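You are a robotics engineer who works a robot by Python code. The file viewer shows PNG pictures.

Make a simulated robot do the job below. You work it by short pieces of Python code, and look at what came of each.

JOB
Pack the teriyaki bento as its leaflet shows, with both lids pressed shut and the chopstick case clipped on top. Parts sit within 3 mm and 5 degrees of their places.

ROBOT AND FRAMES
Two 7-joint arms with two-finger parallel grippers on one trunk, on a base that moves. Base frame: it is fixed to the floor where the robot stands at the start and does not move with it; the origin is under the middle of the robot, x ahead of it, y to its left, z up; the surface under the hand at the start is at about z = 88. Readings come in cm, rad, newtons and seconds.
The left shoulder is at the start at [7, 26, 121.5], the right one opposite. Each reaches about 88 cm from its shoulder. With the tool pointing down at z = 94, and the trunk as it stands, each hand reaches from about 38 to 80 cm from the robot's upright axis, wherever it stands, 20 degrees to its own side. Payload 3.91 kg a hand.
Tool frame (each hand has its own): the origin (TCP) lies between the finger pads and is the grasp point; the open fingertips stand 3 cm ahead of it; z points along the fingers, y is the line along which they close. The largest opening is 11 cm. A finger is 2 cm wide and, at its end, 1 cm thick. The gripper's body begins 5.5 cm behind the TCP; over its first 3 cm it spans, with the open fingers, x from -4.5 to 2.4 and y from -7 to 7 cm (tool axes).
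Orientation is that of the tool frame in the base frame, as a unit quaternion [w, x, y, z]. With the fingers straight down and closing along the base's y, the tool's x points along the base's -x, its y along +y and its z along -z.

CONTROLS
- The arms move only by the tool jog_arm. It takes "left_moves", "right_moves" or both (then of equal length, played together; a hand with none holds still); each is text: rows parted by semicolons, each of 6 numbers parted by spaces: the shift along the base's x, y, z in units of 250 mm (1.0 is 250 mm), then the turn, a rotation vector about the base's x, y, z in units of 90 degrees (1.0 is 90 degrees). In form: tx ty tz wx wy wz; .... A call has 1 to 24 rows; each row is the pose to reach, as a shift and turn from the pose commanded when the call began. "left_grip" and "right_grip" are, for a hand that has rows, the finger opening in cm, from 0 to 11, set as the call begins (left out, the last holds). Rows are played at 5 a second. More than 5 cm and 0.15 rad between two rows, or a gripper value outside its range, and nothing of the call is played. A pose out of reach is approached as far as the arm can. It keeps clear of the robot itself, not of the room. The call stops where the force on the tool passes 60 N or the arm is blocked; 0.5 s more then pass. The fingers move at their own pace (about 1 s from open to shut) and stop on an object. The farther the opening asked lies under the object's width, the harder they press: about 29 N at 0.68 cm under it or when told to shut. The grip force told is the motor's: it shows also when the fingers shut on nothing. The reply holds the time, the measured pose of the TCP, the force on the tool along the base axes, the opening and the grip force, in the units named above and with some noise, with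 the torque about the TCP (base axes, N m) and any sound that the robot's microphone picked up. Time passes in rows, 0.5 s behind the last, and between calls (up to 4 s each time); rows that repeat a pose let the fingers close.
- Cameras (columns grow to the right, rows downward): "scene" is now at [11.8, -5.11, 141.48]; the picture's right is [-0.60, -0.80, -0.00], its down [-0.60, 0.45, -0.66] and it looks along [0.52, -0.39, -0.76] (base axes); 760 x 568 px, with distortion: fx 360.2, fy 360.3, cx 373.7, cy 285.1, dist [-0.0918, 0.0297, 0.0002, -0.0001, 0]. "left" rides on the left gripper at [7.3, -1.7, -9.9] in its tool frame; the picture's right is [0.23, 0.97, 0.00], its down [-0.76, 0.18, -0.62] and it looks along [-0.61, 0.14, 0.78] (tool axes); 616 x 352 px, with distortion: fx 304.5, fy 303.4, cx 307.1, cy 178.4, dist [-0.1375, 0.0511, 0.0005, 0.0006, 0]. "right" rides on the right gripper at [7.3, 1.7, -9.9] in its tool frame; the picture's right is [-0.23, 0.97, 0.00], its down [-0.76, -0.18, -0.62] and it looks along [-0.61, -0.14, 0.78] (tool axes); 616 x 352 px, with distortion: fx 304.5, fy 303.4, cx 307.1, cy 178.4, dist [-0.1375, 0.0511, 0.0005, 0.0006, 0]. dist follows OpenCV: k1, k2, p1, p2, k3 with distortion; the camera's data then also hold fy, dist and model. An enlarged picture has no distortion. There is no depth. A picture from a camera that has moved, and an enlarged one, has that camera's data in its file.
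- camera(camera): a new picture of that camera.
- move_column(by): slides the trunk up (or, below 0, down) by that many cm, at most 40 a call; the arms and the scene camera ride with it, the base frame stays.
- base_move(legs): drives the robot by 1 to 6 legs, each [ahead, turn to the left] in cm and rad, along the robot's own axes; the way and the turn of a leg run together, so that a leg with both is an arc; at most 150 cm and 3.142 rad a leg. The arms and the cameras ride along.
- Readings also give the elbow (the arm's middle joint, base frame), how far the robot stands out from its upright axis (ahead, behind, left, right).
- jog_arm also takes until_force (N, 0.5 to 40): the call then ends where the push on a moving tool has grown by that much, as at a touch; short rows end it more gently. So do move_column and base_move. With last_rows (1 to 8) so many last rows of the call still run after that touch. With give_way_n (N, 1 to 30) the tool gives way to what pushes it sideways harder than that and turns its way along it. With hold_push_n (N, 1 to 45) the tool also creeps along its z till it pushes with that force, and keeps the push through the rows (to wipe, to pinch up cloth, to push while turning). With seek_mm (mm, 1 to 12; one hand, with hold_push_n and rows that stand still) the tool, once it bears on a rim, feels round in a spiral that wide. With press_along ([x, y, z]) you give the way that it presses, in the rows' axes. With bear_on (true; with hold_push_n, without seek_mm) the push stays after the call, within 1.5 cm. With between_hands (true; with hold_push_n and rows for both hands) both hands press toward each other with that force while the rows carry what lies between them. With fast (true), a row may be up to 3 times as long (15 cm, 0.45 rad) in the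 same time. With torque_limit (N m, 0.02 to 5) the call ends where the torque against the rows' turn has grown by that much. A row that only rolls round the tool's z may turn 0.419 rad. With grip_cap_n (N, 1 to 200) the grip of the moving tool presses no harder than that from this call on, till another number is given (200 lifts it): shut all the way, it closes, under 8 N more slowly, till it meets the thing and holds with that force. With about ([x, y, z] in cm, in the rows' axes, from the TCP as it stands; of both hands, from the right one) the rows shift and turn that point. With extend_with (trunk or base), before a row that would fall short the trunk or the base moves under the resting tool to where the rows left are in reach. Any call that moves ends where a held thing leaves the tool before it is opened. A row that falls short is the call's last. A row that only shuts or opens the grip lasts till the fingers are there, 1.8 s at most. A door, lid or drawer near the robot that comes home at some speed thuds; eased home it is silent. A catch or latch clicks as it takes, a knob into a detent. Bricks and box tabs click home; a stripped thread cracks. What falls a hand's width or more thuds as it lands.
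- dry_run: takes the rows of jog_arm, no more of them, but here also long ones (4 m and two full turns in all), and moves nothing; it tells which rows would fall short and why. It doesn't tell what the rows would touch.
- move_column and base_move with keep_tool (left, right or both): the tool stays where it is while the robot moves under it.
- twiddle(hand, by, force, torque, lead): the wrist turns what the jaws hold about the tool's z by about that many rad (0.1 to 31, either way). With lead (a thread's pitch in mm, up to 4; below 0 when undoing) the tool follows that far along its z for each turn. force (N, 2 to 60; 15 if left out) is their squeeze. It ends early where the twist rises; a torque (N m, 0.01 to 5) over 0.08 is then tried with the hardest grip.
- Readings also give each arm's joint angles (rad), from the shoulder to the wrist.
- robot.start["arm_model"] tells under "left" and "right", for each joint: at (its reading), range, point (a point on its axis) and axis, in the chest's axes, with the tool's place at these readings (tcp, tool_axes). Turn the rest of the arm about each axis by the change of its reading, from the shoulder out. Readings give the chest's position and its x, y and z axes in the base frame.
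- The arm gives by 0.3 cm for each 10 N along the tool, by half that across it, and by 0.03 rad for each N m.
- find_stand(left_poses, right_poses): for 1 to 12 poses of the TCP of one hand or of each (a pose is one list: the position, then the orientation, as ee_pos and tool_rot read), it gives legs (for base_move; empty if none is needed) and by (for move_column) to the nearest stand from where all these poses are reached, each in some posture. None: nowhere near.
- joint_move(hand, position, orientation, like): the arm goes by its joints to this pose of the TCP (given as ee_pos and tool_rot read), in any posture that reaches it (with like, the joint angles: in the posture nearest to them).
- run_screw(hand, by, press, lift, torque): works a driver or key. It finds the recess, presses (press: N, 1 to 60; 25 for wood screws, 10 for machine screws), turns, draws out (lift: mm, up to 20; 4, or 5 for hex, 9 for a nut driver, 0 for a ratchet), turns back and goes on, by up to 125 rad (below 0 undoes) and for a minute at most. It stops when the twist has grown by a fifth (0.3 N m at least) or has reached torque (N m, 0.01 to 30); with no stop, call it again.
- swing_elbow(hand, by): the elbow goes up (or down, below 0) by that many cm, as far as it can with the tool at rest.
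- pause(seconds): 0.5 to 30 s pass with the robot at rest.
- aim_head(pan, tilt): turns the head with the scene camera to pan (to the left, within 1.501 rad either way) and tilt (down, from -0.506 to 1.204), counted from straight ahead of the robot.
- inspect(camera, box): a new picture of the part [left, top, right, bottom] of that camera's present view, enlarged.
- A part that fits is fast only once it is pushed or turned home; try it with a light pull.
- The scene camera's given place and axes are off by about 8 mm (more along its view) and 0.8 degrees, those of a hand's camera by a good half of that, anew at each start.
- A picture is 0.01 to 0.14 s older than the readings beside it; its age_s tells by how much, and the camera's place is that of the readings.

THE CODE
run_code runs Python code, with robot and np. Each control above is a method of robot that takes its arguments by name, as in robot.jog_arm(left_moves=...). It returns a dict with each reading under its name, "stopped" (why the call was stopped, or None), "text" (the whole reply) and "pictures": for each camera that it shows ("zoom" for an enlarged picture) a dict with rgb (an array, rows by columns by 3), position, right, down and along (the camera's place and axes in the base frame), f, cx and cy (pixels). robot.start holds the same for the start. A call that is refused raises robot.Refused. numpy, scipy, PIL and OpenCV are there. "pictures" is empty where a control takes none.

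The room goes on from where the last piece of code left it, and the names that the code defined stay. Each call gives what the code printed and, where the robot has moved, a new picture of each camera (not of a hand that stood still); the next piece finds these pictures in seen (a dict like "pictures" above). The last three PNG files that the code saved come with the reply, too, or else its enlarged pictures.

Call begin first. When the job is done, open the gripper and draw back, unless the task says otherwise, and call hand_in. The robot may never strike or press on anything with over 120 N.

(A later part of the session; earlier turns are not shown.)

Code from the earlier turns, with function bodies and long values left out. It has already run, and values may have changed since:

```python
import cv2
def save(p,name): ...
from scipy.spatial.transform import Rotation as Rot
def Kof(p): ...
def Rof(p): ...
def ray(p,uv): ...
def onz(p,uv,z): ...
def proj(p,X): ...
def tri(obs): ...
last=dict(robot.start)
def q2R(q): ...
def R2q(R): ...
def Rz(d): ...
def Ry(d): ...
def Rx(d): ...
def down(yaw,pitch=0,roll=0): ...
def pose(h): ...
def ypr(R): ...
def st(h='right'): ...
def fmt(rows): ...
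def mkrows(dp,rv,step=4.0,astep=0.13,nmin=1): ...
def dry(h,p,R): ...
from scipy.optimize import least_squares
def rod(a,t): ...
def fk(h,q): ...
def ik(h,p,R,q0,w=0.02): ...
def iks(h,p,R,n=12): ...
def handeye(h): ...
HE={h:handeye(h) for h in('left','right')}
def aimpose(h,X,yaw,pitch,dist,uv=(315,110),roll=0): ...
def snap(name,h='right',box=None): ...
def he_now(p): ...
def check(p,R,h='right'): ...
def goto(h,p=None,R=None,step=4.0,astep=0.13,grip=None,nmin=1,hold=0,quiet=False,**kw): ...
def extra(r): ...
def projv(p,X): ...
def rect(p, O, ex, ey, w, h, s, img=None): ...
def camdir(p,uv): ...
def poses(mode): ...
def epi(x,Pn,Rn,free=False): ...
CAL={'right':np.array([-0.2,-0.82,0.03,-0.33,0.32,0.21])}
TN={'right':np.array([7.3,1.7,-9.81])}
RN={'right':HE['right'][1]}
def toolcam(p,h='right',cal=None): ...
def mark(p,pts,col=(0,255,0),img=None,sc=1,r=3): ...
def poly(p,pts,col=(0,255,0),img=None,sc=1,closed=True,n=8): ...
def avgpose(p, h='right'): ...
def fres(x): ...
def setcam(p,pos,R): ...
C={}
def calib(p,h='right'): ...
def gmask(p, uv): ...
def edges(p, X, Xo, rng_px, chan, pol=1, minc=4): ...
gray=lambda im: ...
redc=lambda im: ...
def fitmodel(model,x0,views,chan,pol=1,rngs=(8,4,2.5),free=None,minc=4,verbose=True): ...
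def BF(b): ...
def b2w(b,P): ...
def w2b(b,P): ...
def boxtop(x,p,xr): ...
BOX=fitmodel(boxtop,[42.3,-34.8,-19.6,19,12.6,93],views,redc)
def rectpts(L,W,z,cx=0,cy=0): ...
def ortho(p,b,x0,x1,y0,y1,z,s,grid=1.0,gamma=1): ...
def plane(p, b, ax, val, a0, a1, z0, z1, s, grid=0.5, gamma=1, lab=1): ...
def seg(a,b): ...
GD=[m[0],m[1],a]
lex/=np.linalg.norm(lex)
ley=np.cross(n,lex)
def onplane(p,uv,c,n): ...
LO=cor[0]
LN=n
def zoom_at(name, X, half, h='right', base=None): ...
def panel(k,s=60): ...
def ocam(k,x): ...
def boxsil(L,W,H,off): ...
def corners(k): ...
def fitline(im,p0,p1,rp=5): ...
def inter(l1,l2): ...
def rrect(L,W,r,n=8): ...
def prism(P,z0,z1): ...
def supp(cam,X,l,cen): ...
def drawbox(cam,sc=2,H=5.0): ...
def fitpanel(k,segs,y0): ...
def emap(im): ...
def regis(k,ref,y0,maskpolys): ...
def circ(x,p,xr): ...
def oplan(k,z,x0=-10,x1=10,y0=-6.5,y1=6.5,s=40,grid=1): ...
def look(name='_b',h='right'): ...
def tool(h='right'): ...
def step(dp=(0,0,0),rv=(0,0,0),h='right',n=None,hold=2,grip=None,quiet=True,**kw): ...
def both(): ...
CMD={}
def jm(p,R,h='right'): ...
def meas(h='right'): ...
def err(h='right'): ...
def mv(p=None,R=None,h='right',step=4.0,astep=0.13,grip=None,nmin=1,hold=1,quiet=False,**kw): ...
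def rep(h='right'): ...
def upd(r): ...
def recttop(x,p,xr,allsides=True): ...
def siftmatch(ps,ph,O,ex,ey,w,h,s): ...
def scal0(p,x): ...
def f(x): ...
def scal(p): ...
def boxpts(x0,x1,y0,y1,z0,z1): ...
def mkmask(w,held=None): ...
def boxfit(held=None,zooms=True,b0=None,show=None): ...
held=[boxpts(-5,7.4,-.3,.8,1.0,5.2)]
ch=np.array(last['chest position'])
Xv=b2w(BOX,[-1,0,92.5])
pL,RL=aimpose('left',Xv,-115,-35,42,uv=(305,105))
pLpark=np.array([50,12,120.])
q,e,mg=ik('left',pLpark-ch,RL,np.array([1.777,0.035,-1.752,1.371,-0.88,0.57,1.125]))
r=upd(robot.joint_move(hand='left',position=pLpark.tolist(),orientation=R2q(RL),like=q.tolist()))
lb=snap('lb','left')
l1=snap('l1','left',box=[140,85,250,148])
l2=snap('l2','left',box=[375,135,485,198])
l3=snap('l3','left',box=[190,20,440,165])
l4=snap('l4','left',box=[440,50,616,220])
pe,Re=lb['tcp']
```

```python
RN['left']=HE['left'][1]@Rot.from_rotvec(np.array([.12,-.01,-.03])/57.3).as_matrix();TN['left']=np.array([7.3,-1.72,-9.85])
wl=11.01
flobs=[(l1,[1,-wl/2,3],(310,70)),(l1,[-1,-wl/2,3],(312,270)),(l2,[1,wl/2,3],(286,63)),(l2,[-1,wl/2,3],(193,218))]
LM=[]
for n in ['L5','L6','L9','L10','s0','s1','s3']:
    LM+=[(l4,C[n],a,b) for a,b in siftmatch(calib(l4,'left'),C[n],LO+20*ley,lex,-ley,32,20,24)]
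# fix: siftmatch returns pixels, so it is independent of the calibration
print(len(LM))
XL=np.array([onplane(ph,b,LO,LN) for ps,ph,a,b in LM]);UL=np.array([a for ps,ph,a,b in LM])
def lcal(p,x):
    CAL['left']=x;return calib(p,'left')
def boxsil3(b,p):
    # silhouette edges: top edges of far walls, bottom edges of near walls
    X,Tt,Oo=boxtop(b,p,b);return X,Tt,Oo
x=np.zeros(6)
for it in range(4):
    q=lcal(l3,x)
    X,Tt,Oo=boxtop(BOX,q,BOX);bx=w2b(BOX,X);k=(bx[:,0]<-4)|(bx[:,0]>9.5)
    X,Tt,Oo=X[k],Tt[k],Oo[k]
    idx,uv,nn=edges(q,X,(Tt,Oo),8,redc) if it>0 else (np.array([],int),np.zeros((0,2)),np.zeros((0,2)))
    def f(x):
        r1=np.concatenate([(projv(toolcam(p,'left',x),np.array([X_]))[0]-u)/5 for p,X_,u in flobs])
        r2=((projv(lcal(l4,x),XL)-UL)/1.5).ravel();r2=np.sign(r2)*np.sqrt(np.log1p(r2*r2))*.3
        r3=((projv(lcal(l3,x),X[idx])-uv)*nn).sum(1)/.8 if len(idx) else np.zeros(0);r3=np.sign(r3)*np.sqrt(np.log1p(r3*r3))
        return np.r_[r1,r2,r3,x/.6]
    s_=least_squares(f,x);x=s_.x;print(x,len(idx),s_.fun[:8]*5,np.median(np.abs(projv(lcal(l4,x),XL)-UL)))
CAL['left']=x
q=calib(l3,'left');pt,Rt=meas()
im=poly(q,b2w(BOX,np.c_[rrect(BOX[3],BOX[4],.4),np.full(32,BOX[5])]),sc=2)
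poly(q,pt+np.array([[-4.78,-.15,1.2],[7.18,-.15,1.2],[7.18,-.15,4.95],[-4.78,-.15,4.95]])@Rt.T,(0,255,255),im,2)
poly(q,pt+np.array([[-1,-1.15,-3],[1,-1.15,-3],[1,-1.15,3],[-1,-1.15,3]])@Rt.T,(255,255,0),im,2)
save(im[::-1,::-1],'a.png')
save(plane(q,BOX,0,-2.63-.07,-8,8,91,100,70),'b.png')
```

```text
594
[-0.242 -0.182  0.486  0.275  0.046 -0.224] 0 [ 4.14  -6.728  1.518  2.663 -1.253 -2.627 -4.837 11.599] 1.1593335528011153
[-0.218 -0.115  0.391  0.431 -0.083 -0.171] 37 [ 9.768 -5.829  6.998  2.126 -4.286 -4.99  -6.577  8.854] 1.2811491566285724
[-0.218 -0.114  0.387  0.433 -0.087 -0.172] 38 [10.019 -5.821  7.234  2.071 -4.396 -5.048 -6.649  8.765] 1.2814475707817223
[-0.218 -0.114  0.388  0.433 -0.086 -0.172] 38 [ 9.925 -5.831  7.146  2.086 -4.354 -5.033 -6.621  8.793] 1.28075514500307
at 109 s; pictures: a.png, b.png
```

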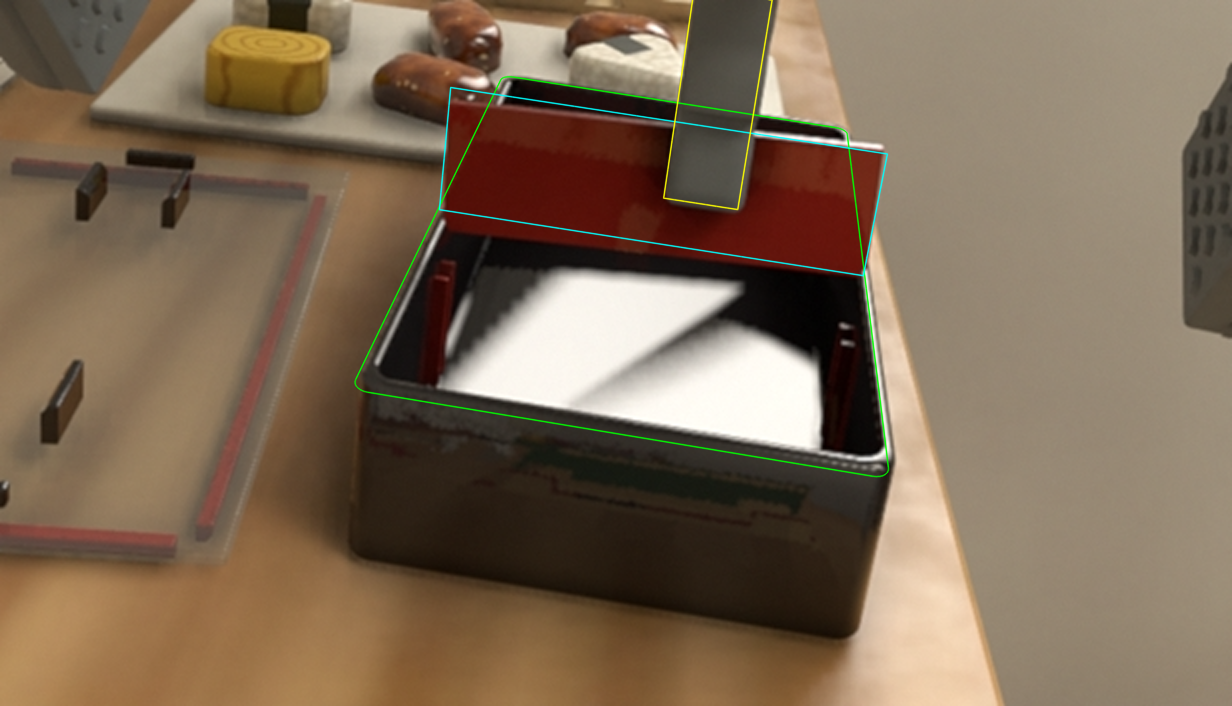

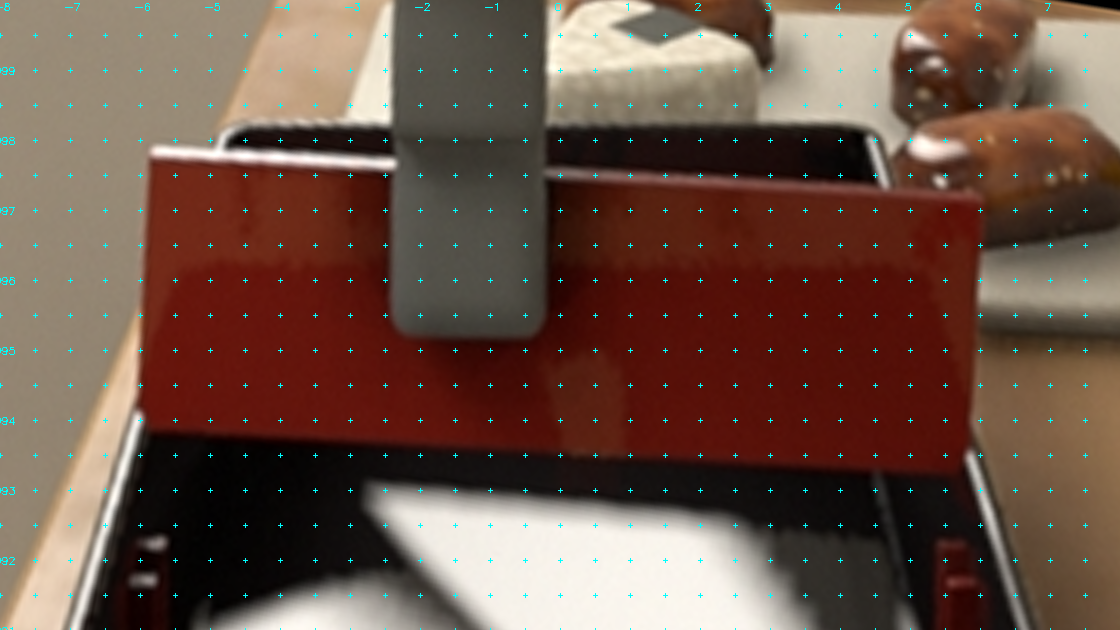

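```python
def lview(name='lv',X=None,half=75):
    X=b2w(BOX,[-2.5,0,94.5]) if X is None else X
    return zoom_at(name,X,half,'left')
def divmodel(xp,Ld,Hd):
    def m(x,p,xr):
        cy,cz,t=x[:3];t=np.radians(t);e1=np.array([0,np.cos(t),np.sin(t)]);e2=np.array([0,-np.sin(t),np.cos(t)]);c=np.array([xp,cy,cz])
        X=[];Tt=[];Oo=[]
        for s in np.linspace(-.47,.47,40):
            P=c+e1*s*x[3]-e2*Hd/2;X.append(P);Tt.append(P+.1*e1);Oo.append(P-.1*e2)
        for sg in(-1,1):
            for s in np.linspace(-.42,.42,16):
                P=c+sg*e1*x[3]/2+e2*s*Hd;X.append(P);Tt.append(P+.1*e2);Oo.append(P+.1*sg*e1)
        return b2w(BOX,X),b2w(BOX,Tt),b2w(BOX,Oo)
    return m
redness=lambda im:255*(im[...,0]-im[...,1])/(im.sum(2)+40)
q=lview();d=fitmodel(divmodel(-2.7,11.93,3.85),[0,95.5,-3,11.93],[q],redness,pol=-1,rngs=(5,3,2))
upd(robot.pause(seconds=8))
q=lview();d=fitmodel(divmodel(-2.7,11.93,3.85),d,[q],redness,pol=-1,rngs=(5,3,2))
o,M=BF(BOX)
def rotabout(c,rv):
    Q=Rot.from_rotvec(rv).as_matrix();p,R=CMD['right'];return c+Q@(p-c),Q@R
p,R=rotabout(b2w(BOX,[-2.5,d[0],d[1]]),-np.radians(d[2])*M[0])
mv(p,R,hold=2)
q=lview();d=fitmodel(divmodel(-2.7,11.93,3.85),[d[0],d[1],0,d[3]],[q],redness,pol=-1,rngs=(5,3,2))
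save(plane(q,BOX,0,-2.7,-8,8,90,99,70),'b.png')
```

```text
[-0.01  95.44  -3.035 11.9  ] n 72 med 0.092
[ 0.131 95.334 -3.173 11.872] n 72 med 0.086
t 118 p [ 41.914 -32.061  98.744] box [-2.547 -1.274 98.744] ypr [161.009   2.918  -0.147] e [0.131 0.025 0.023] F [0.44, -0.3, 0.04] T [0.01, 0.02, -0.01] w 0.23 gf 15.5
[ 0.124 95.268  0.078 11.863] n 72 med 0.084
at 118 s; pictures: scene, right, b.png
```

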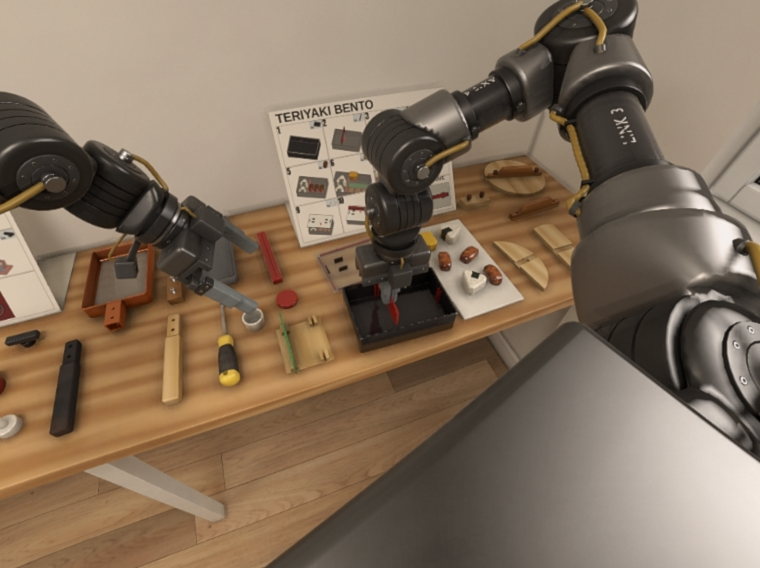

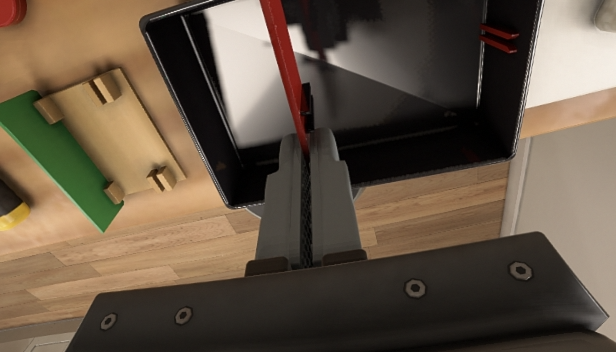

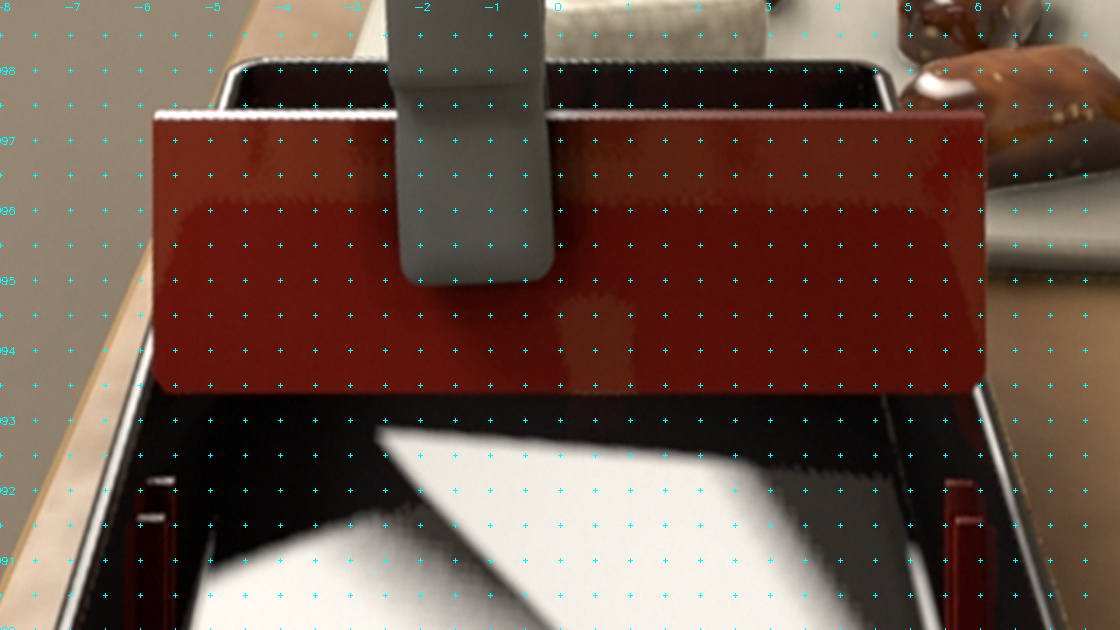

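```python
def bm(dx=0,dy=0,dz=0,dyaw=0,**kw):
    o,M=BF(BOX);p,R=CMD['right']
    return mv(p+np.array([dx,dy,dz])@M,Rz(dyaw)@R,**kw)
def relbox(held=None,pts=None):
    b,(pt,Rt)=boxfit(held)
    print(' tcp in box',w2b(b,pt),'yaw rel',((ypr(Rt)[0]-b[2]+45)%90-45).round(2))
    if pts is not None: print(' pts',w2b(b,pt+np.array(pts)@Rt.T))
    return b,pt,Rt
ends=[[-4.6,0,5.0],[7.0,0,5.4]]
relbox(held,ends)
bm(0.05,-0.07,-0.9,nmin=3,hold=2,until_force=2)
relbox(held,ends)
q=lview();save(plane(q,BOX,0,-2.65,-8,8,89,98,70),'b.png')
z=zoom_at('z',b2w(BOX,[-2.48,0,93]),62,'scene');save(z,'a.png')
```

```text
[ 42.279 -34.883 -19.289  19.365  12.786  92.738] n 122 med 0.2
 tcp in box [-2.543 -1.277 98.744] yaw rel 0.3
 pts [[-2.533 -5.616 93.516]
 [-2.595  5.989 93.707]]
t 119 p [ 41.827 -32.066  97.738] box [-2.513 -1.354 97.738] ypr [160.977   2.86   -0.134] e [ 0.127  0.044 -0.083] F [-0.41, 0.37, -0.2] T [0.0, -0.03, -0.01] w 0.23 gf 15.0
[ 42.321 -34.81  -19.427  19.365  12.786  92.738] n 119 med 0.262
 tcp in box [-2.423 -1.379 97.738] yaw rel 0.4
 pts [[-2.404 -5.723 92.515]
 [-2.487  5.882 92.694]]
at 119 s; pictures: scene, right, b.png, a.png
```

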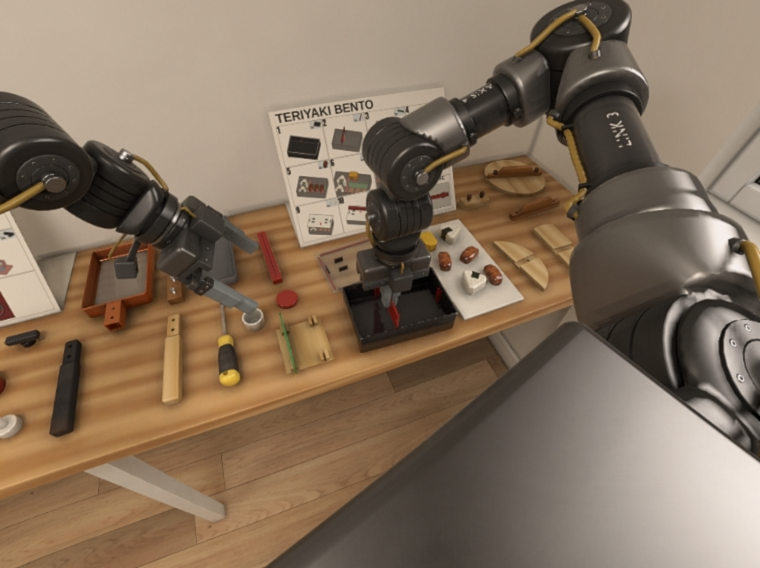

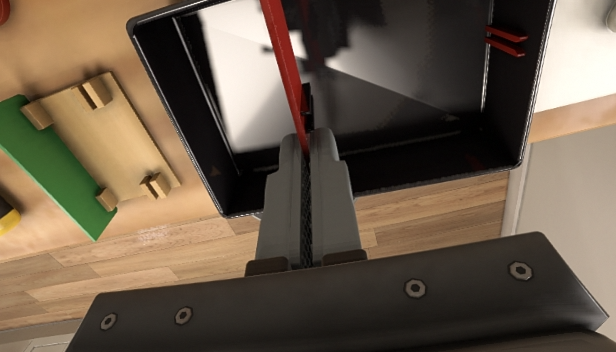

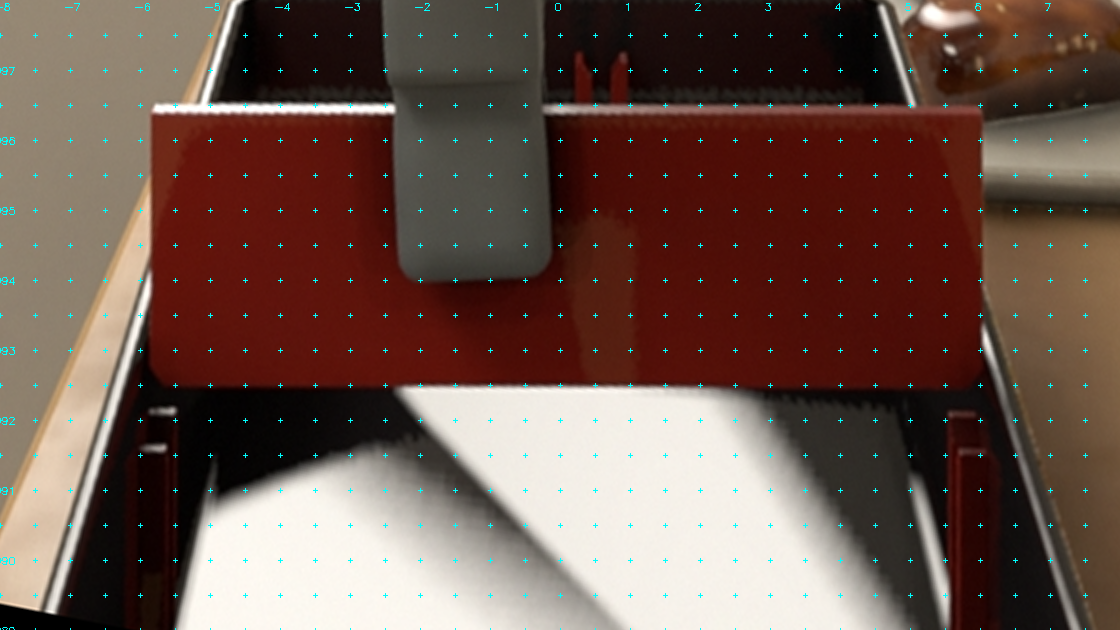

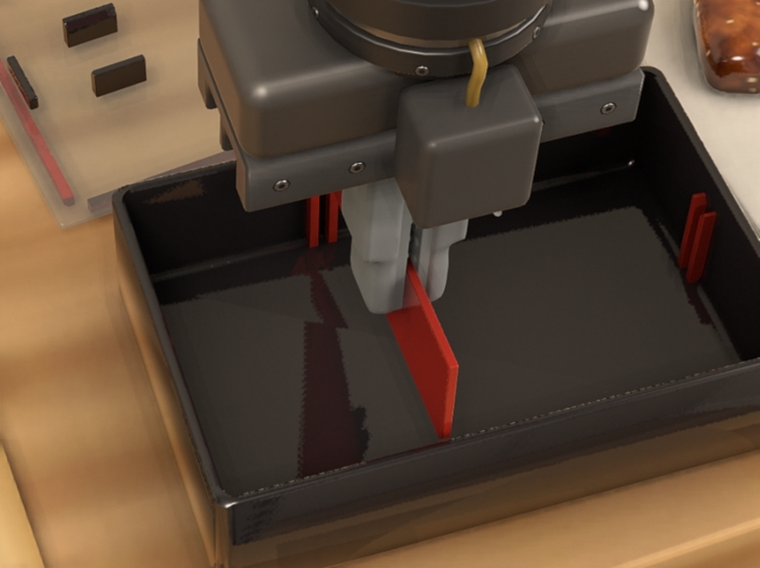

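```python
bm(-0.02,-0.03,-1.5,dyaw=-0.15,nmin=10,hold=2,until_force=3)
q=lview();save(plane(q,BOX,0,-2.65,-8,8,88,97,70),'b.png')
relbox(held,ends)
```

```text
t 122 p [ 41.801 -32.068  96.239] box [-2.504 -1.378 96.239] ypr [160.986   2.87   -0.134] e [ 0.123  0.014 -0.082] F [-0.02, 0.06, -0.55] T [0.01, 0.0, -0.01] w 0.23 gf 14.7
[ 42.262 -34.782 -19.237  19.365  12.786  92.738] n 118 med 0.136
 tcp in box [-2.411 -1.329 96.239] yaw rel 0.22
 pts [[-2.406 -5.673 91.015]
 [-2.452  5.932 91.196]]
at 122 s; pictures: scene, right, b.png
```

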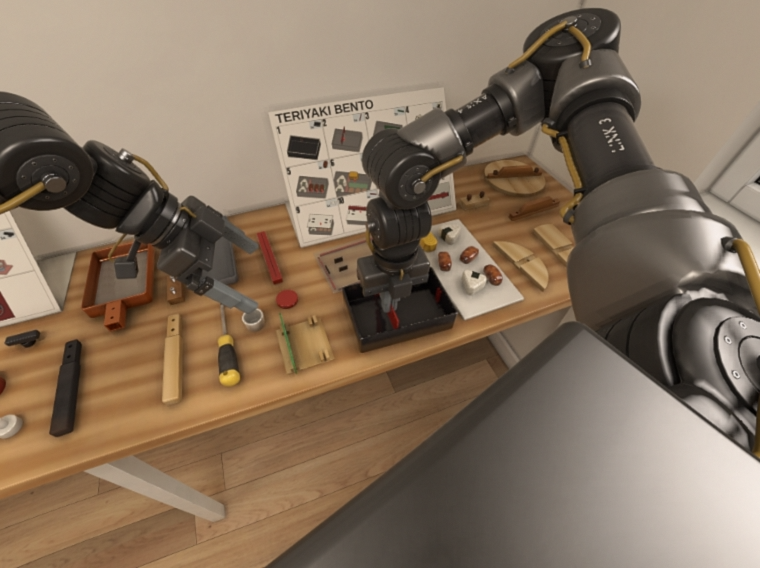

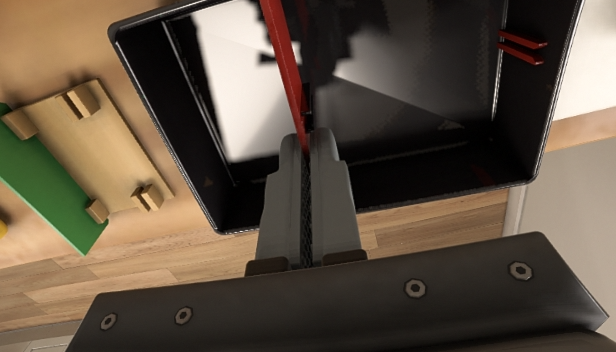

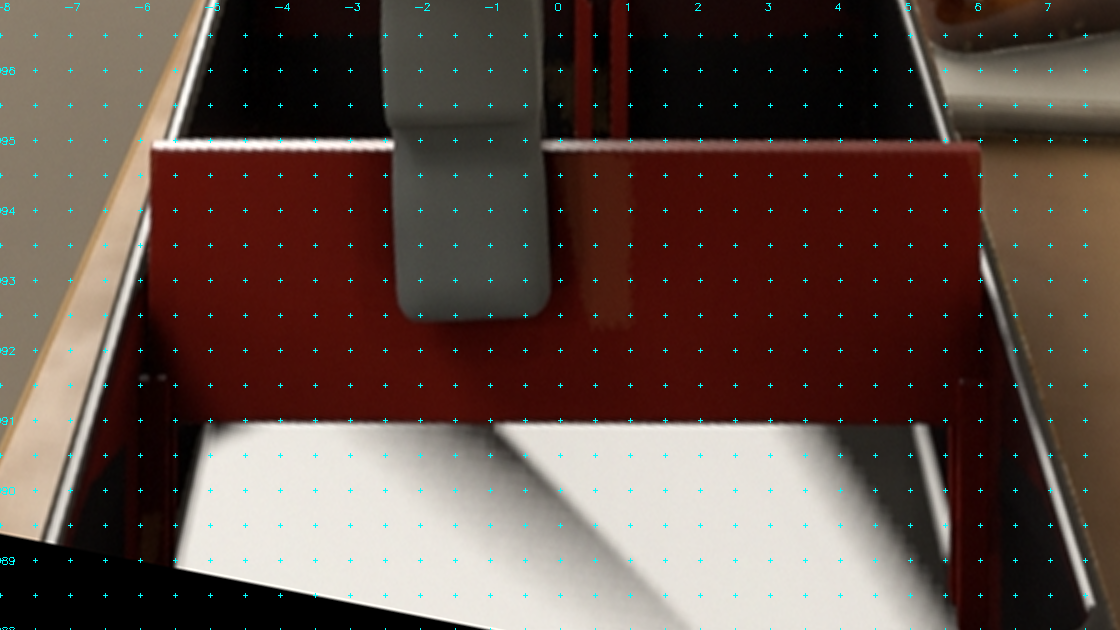

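```python
r=bm(-0.02,0,-3.2,nmin=20,hold=2,until_force=5)
print(r['stopped'])
q=lview();save(plane(q,BOX,0,-2.65,-8,8,88,97,70),'b.png')
```

```text
>> ["stopped in row 20 (right hand): the force on the tool changed by as much as was asked; the commanded pose now lies on the row's line, as far along as the tool got"]
  CMD reset; stopped: stopped in row 20 (right hand): the force on the tool changed by as much as was asked; the commanded pose now lies on the row's line, as far along as the tool got
t 126 p [ 41.744 -32.067  93.51 ] box [-2.486 -1.432 93.51 ] ypr [160.57    3.298   0.155] e [0. 0. 0.] F [-0.6, 0.3, 0.9] T [0.0, 0.0, 0.01] w 0.23 gf 15.6
stopped in row 20 (right hand): the force on the tool changed by as much as was asked; the commanded pose now lies on the row's line, as far along as the tool got
at 126 s; pictures: scene, right, b.png
```

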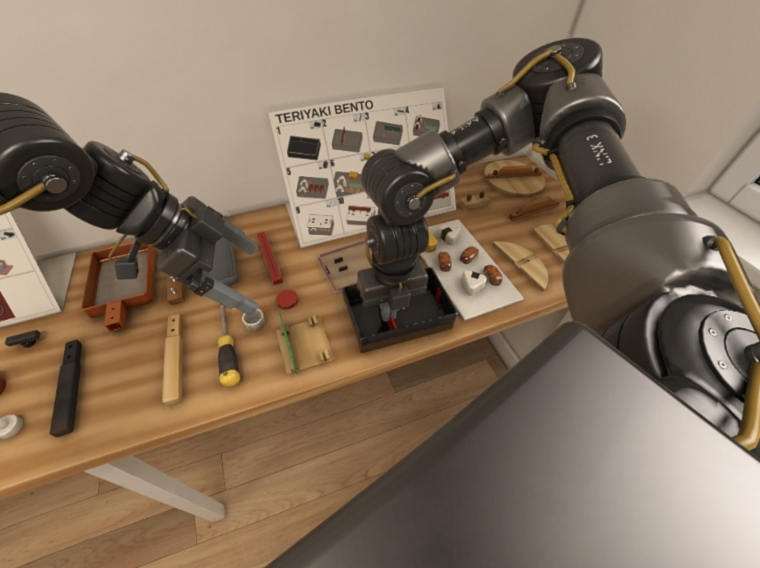

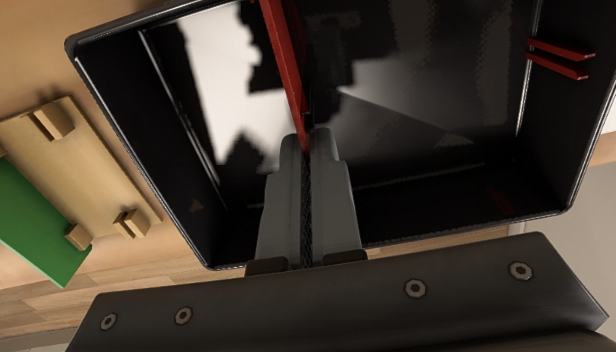

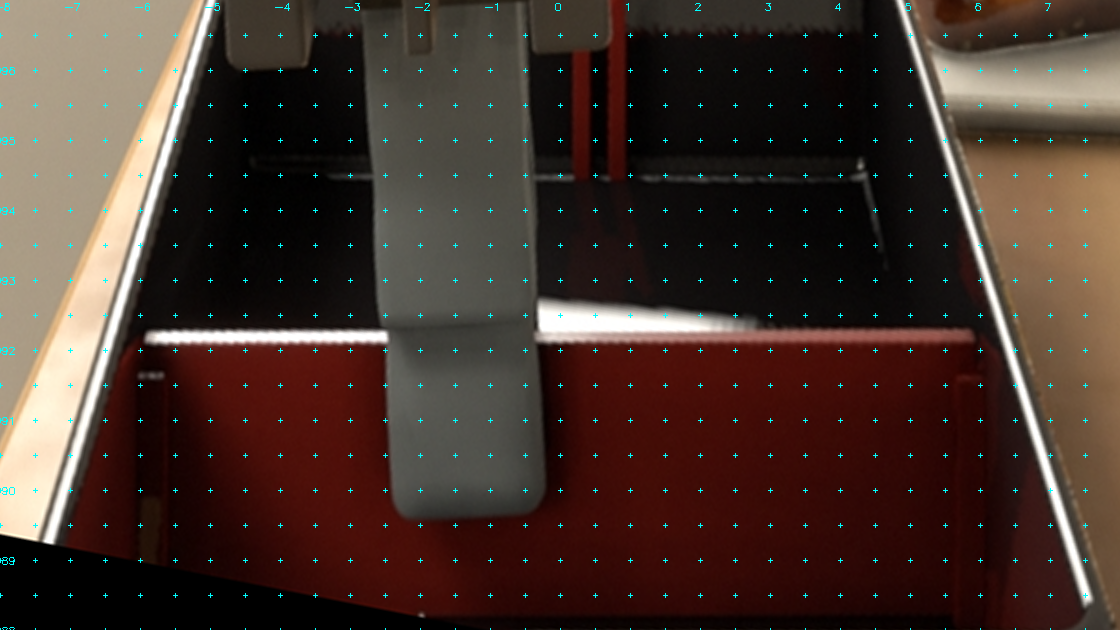

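```python
def mv(p=None,R=None,h='right',step=4.0,astep=0.13,grip=None,nmin=1,hold=1,quiet=False,**kw):
    p0,Rc=CMD[h]
    p=p0.copy() if p is None else np.array(p,float);R=Rc.copy() if R is None else R
    dp=p-p0;rv=Rot.from_matrix(R@Rc.T).as_rotvec()
    rows=mkrows(dp,rv,step,astep,nmin)
    if len(rows)+hold>24:
        r=mv(p0+dp/2,Rot.from_rotvec(rv/2).as_matrix()@Rc,h,step,astep,grip,nmin//2,0,True,**kw)
        if r['stopped']: 
            if not quiet: rep(h)
            return r
        return mv(p,R,h,step,astep,None,nmin//2,hold,quiet,**kw)
    a={h+'_moves':fmt(rows+[rows[-1]]*hold)}
    if grip is not None: a[h+'_grip']=float(grip)
    r=upd(robot.jog_arm(**a,**kw));extra(r)
    if 'out of reach' in r['text'] or (r['stopped'] and "row's line" not in r['stopped']):
        pt,Rt=meas(h);CMD[h]=[pt,Rt];print('  CMD reset')
    elif r['stopped']:
        pt,Rt=meas(h);t=(pt-p0)@dp/max(dp@dp,1e-9);CMD[h]=[p0+t*dp,Rot.from_rotvec(rv*np.clip(t,0,1)).as_matrix()@Rc]
    else: CMD[h]=[p,R]
    if not quiet: rep(h)
    return r
def extra(r):
    ex=[l.split('; the commanded pose')[0] for l in r['text'].split('\n') if not any(l.startswith(s) for s in ('t:','left_','right_','trunk travel','robot x','stands out','chest ','head pan','right joints allow','left joints allow'))]
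    if ex: print('  >>',ex)
mv(grip=2.0,hold=4)
bm(0,0,7,nmin=4)
mv(pLpark,h='left',quiet=True)
gG=b2w(GD,[0,0,93.2]);RG=down(180+GD[2])
mv(gG+[0,0,9],RG)
jm(gG+[0,0,7],RG);rep()
mv(gG+[0,0,2.5],hold=2)
z=zoom_at('z',b2w(GD,[0,-0.5,91.9]),200)
save(poly(z,b2w(GD,rectpts(.3,11.55,91.9)),(255,0,0),sc=2),'a.png')
```

```text
t 128 p [ 41.756 -32.087  93.49 ] box [-2.471 -1.415 93.49 ] ypr [160.567   3.304   0.154] e [ 0.011 -0.02  -0.021] F [-0.03, -0.21, 0.22] T [0.0, -0.01, -0.02] w 2.02 gf 0.0
t 129 p [ 41.738 -32.193 100.632] box [ -2.364  -1.397 100.632] ypr [160.542   3.353   0.012] e [-0.006 -0.126  0.121] F [0.8, -0.5, -0.4] T [-0.03, 0.0, 0.01] w 2.02 gf 0.0
t 133 p [ 48.115 -13.514 102.286] box [-22.102  -1.487 102.286] ypr [163.793  -0.229  -0.092] e [0.045 0.102 0.086] F [0.2, 0.7, -0.3] T [0.04, 0.02, -0.04] w 2.02 gf 0.0
t 134 p [ 48.189 -13.581 100.15 ] box [-22.063  -1.396 100.15 ] ypr [163.764  -0.306   0.053] e [ 0.119  0.035 -0.05 ] F [-0.7, -0.3, 1.4] T [0.01, -0.01, 0.01] w 2.02 gf 0.1
t 134 p [ 47.845 -13.714  95.738] box [-21.825  -1.677  95.738] ypr [163.702  -0.255  -0.054] e [-0.225 -0.098  0.038] F [0.74, 0.47, -0.67] T [0.0, 0.01, 0.0] w 2.02 gf 0.0
at 134 s; pictures: scene, right, left, a.png
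```

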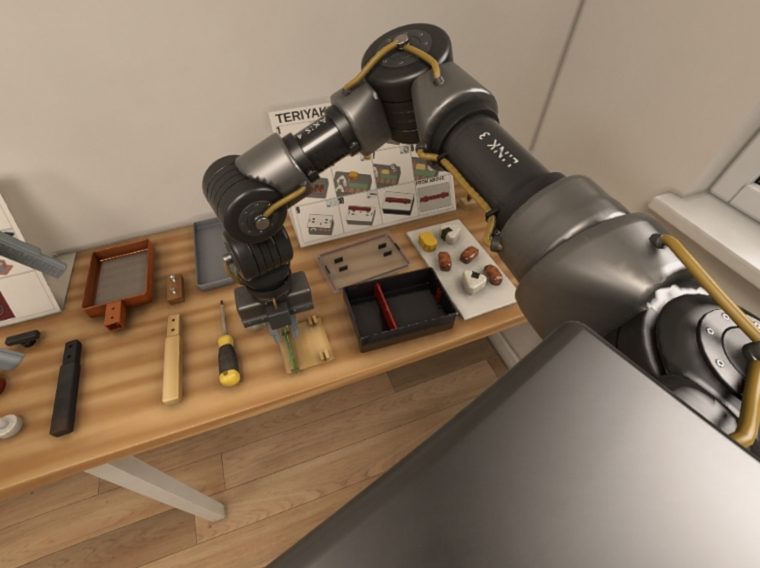

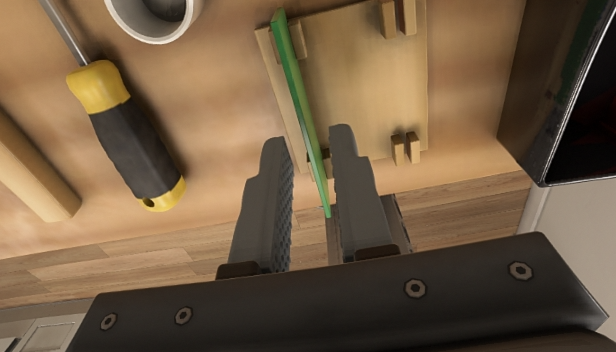

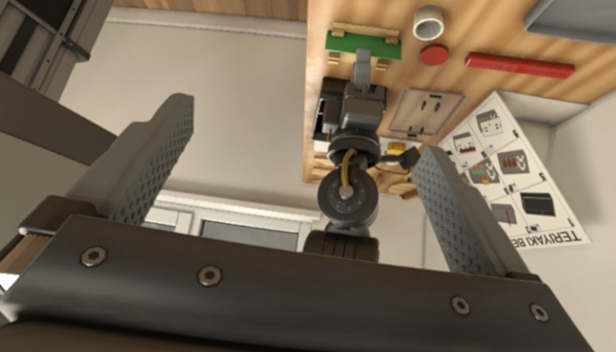

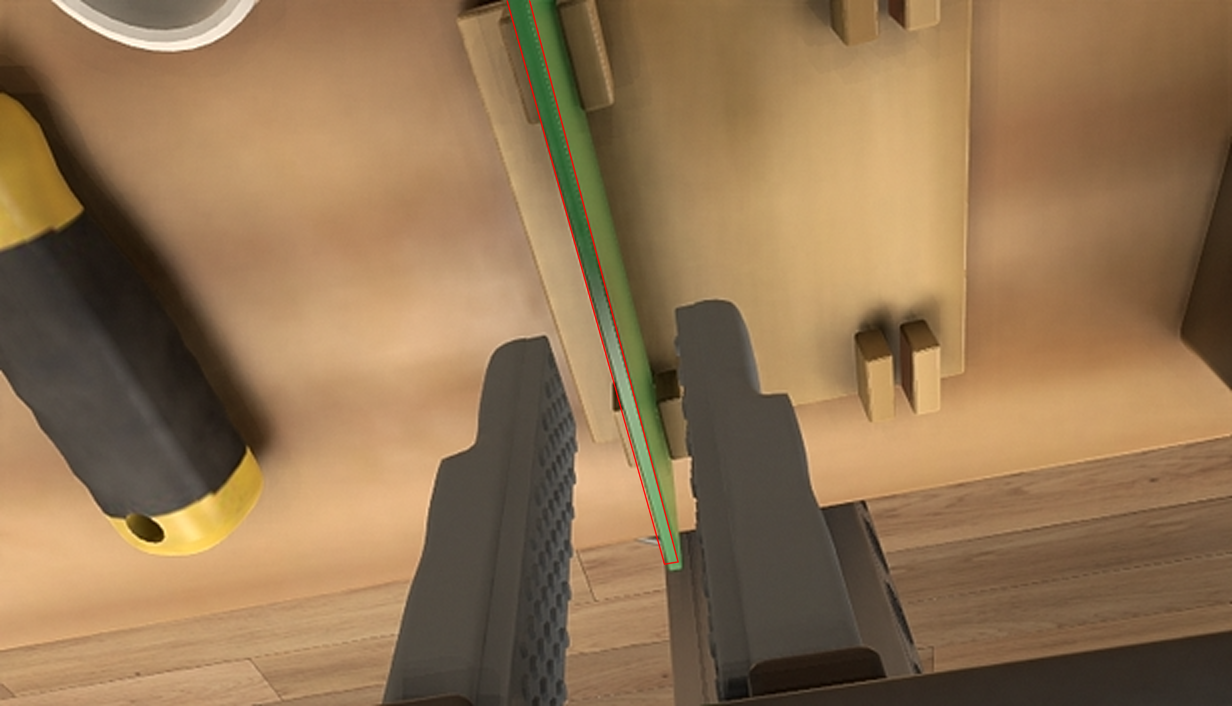

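```python
def fine(p,h='right',tol=0.07,n=4,gain=0.8,w=(1,1,1),**kw):
    p=np.array(p,float)
    for i in range(n):
        e=(meas(h)[0]-p)*w
        if np.abs(e).max()<tol: break
        mv(CMD[h][0]-gain*e,h=h,hold=2,quiet=True,**kw)
    rep(h);print('   fine err',meas(h)[0]-p,'its',i)
mv(gG,until_force=4,hold=2)
fine(gG)
mv(grip=0,hold=6,grip_cap_n=25)
TG=meas();pt,Rt=TG;print('centre in tool',Rt.T@(b2w(GD,[0,0,91.9])-pt))
mv(CMD['right'][0]+[0,0,1.5],nmin=6,until_force=6)
mv(CMD['right'][0]+[0,0,6.5],nmin=3,hold=2)
```

```text
t 136 p [ 47.962 -13.706  93.233] box [-21.871  -1.57   93.233] ypr [163.753  -0.29   -0.067] e [-0.109 -0.09   0.033] F [-0.05, -0.22, -0.23] T [-0.02, 0.0, 0.0] w 2.02 gf 0.1
t 139 p [ 48.078 -13.626  93.277] box [-21.984  -1.486  93.277] ypr [163.745  -0.235  -0.105] e [0.018 0.009 0.042] F [0.04, 0.02, -0.11] T [-0.01, -0.03, 0.0] w 2.02 gf 0.1
   fine err [ 0.008 -0.01   0.077] its 3
t 141 p [ 48.189 -13.617  93.28 ] box [-22.029  -1.384  93.28 ] ypr [163.749  -0.254  -0.1  ] e [0.129 0.018 0.044] F [0.05, 0.12, 0.42] T [0.03, -0.03, 0.02] w 0.19 gf 27.0
centre in tool [-0.108  0.035  1.38 ]
t 143 p [ 48.183 -13.597  94.774] box [-22.046  -1.396  94.774] ypr [163.68   -0.251  -0.079] e [0.123 0.038 0.038] F [-0.2, 0.6, -0.7] T [-0.02, -0.02, 0.03] w 0.19 gf 26.7
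t 144 p [ 48.184 -13.642 101.297] box [-22.003  -1.38  101.297] ypr [163.705  -0.271  -0.092] e [ 0.124 -0.007  0.061] F [-0.21, -0.14, 0.28] T [-0.02, 0.0, -0.04] w 0.19 gf 27.5
at 144 s; pictures: scene, right
```

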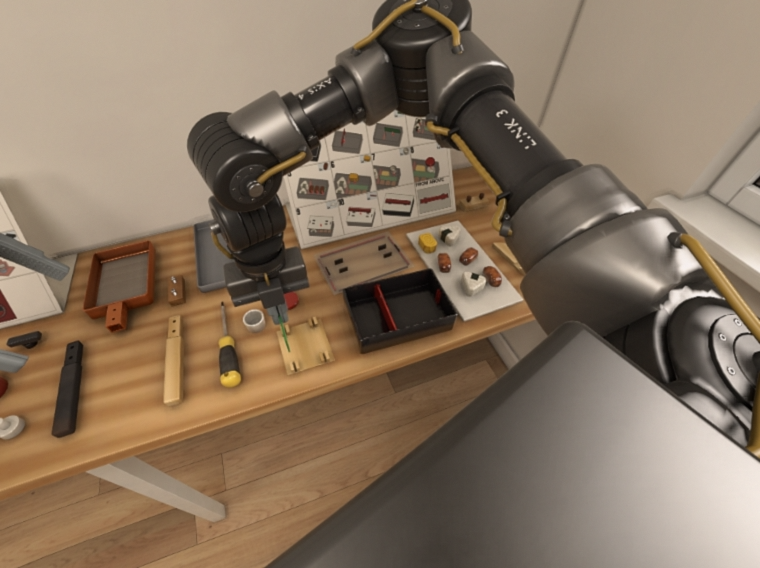

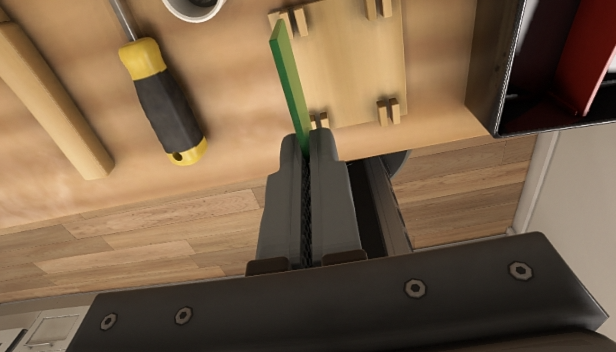

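```python
BOX[:3]=[42.28,-34.84,-19.25]
Rp=down(90+BOX[2])
mv(b2w(BOX,[3.53,0.82,102]),Rp)
mv(b2w(BOX,[3.53,0.82,99.3]),Rp,hold=2)
mv(pL,RL,h='left',quiet=True,hold=2)
print(last['chest position'])
held=[boxpts(-6.2,6.2,-.3,.3,1.0,5.5)]
ends=[[-5.8,0,5.2],[5.8,0,5.2]]
b,pt,Rt=relbox(held,ends)
z=zoom_at('z',b2w(BOX,[2.5,0,93.5]),66,'scene')
im=poly(z,b2w(BOX,np.c_[rrect(BOX[3],BOX[4],.4),np.full(32,BOX[5])]))
G4=np.array([[-5.88,.15,1.35],[5.67,.15,1.35],[5.67,.15,5.2],[-5.88,.15,5.2]])
poly(z,pt+(G4*[1,-1,1])@Rt.T,(255,0,255),im)
q=lview(X=b2w(BOX,[2,0,94]),half=60)
im2=poly(q,b2w(BOX,np.c_[rrect(BOX[3],BOX[4],.4),np.full(32,BOX[5])]),sc=2)
poly(q,pt+G4@Rt.T,(255,0,255),im2,2)
save(im,'a.png');save(im2[::-1,::-1],'b.png')
```

```text
t 147 p [ 41.971 -38.342 101.902] box [  3.409   0.863 101.902] ypr [70.666 -0.021  0.127] e [ 0.08   0.101 -0.098] F [0.1, -0.4, -0.1] T [-0.06, 0.04, -0.02] w 0.19 gf 26.1
t 148 p [ 41.987 -38.551  99.364] box [ 3.6    0.947 99.364] ypr [70.658 -0.067  0.096] e [ 0.096 -0.108  0.064] F [-0.19, 0.07, -0.34] T [0.0, 0.01, 0.0] w 0.19 gf 26.8
[-0.1, 0.01, 126.76]
[ 42.259 -34.74  -19.25   19.365  12.786  92.738] n 96 med 0.254
 tcp in box [ 3.509  0.886 99.388] yaw rel -0.08
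 pts [[-2.289  0.886 94.186]
 [ 9.311  0.871 94.19 ]]
at 151 s; pictures: scene, right, left, a.png, b.png
```

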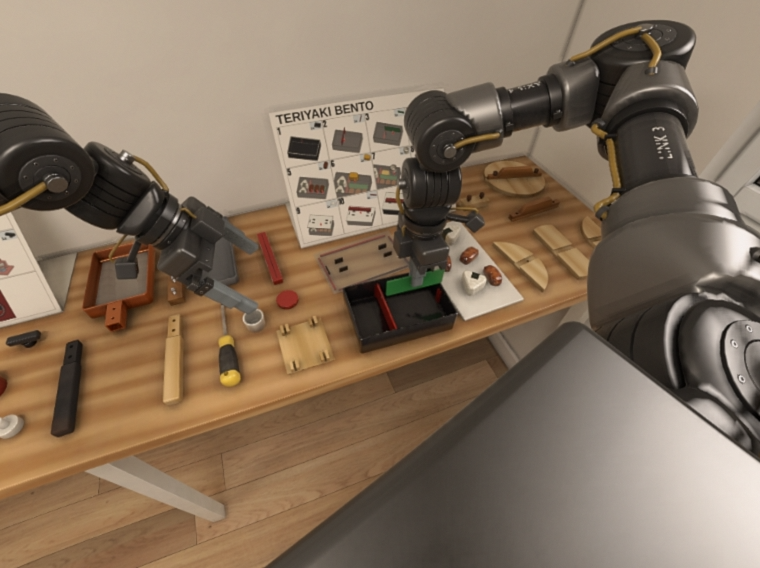

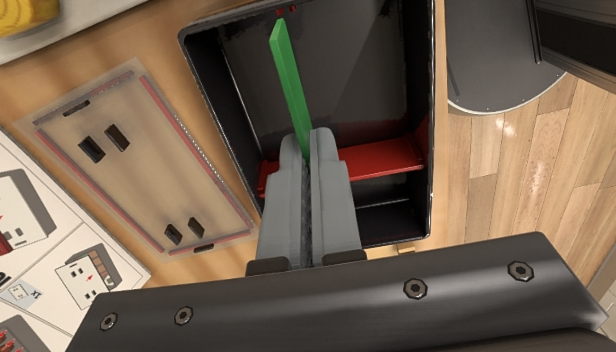

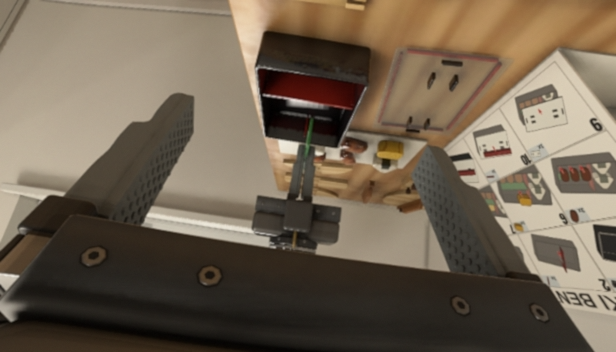

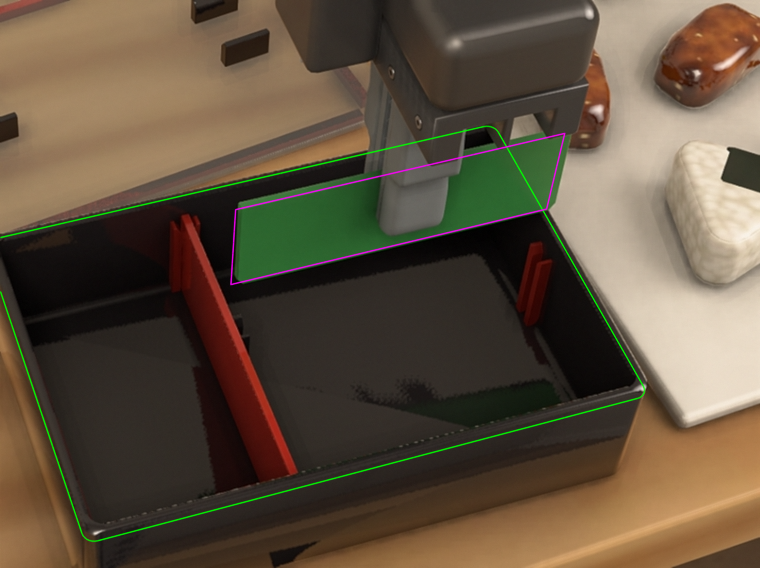

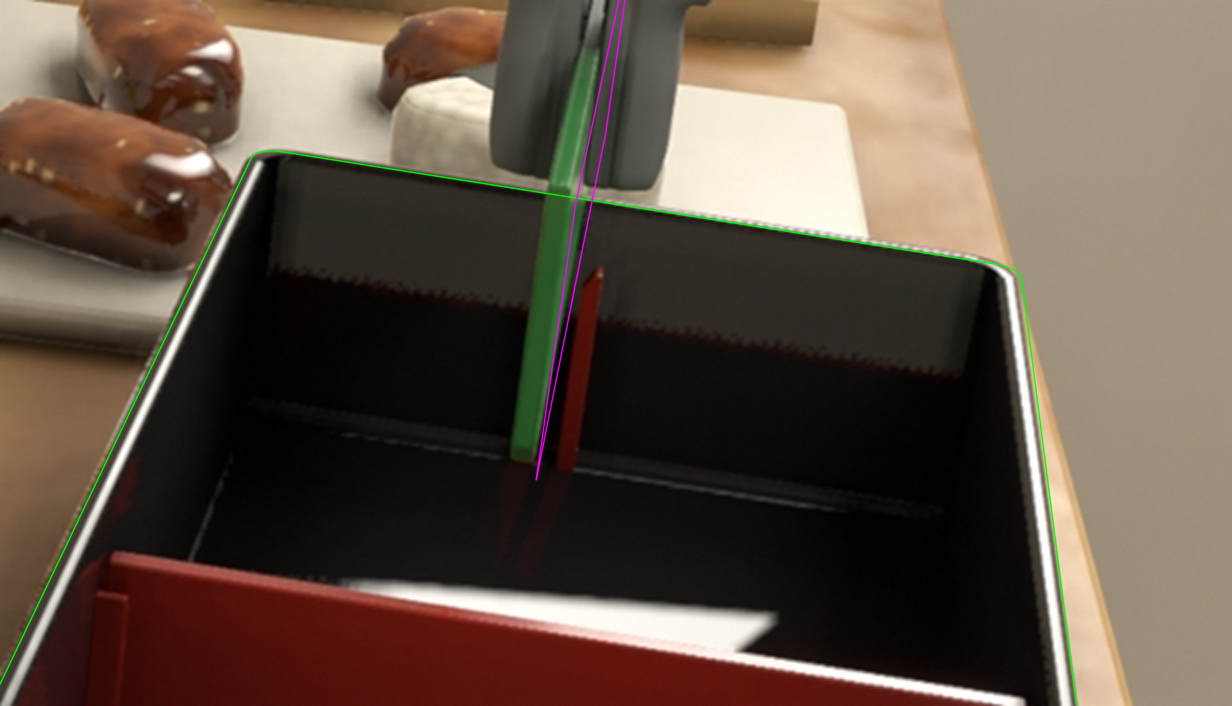

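```python
bm(0.06,-0.04,-1.6,nmin=6,hold=2,until_force=2)
b,pt,Rt=relbox(held,ends)
z=zoom_at('z',b2w(BOX,[3.5,0,92.5]),62,'scene')
save(plane(z,BOX,1,0.67,-4,11,88,97,70),'a.png')
q=lview(X=b2w(BOX,[0,0.8,93]),half=51)
save(cv2.resize(q['rgb'][::-1,::-1],None,fx=2,fy=2),'b.png')
z=snap('z',box=[220,0,340,69]);save(z,'c.png')
```

```text
t 152 p [ 41.921 -38.526  97.652] box [ 3.599  0.877 97.652] ypr [70.63  -0.087  0.063] e [ 0.089 -0.04  -0.048] F [0.11, 0.68, 0.13] T [-0.02, -0.02, -0.03] w 0.19 gf 26.4
[ 42.211 -35.016 -18.906  19.365  12.786  92.738] n 78 med 0.423
 tcp in box [ 3.415  0.864 97.652] yaw rel -0.46
 pts [[-2.392  0.905 92.461]
 [ 9.207  0.811 92.444]]
at 152 s; pictures: scene, right, a.png, b.png, c.png
```

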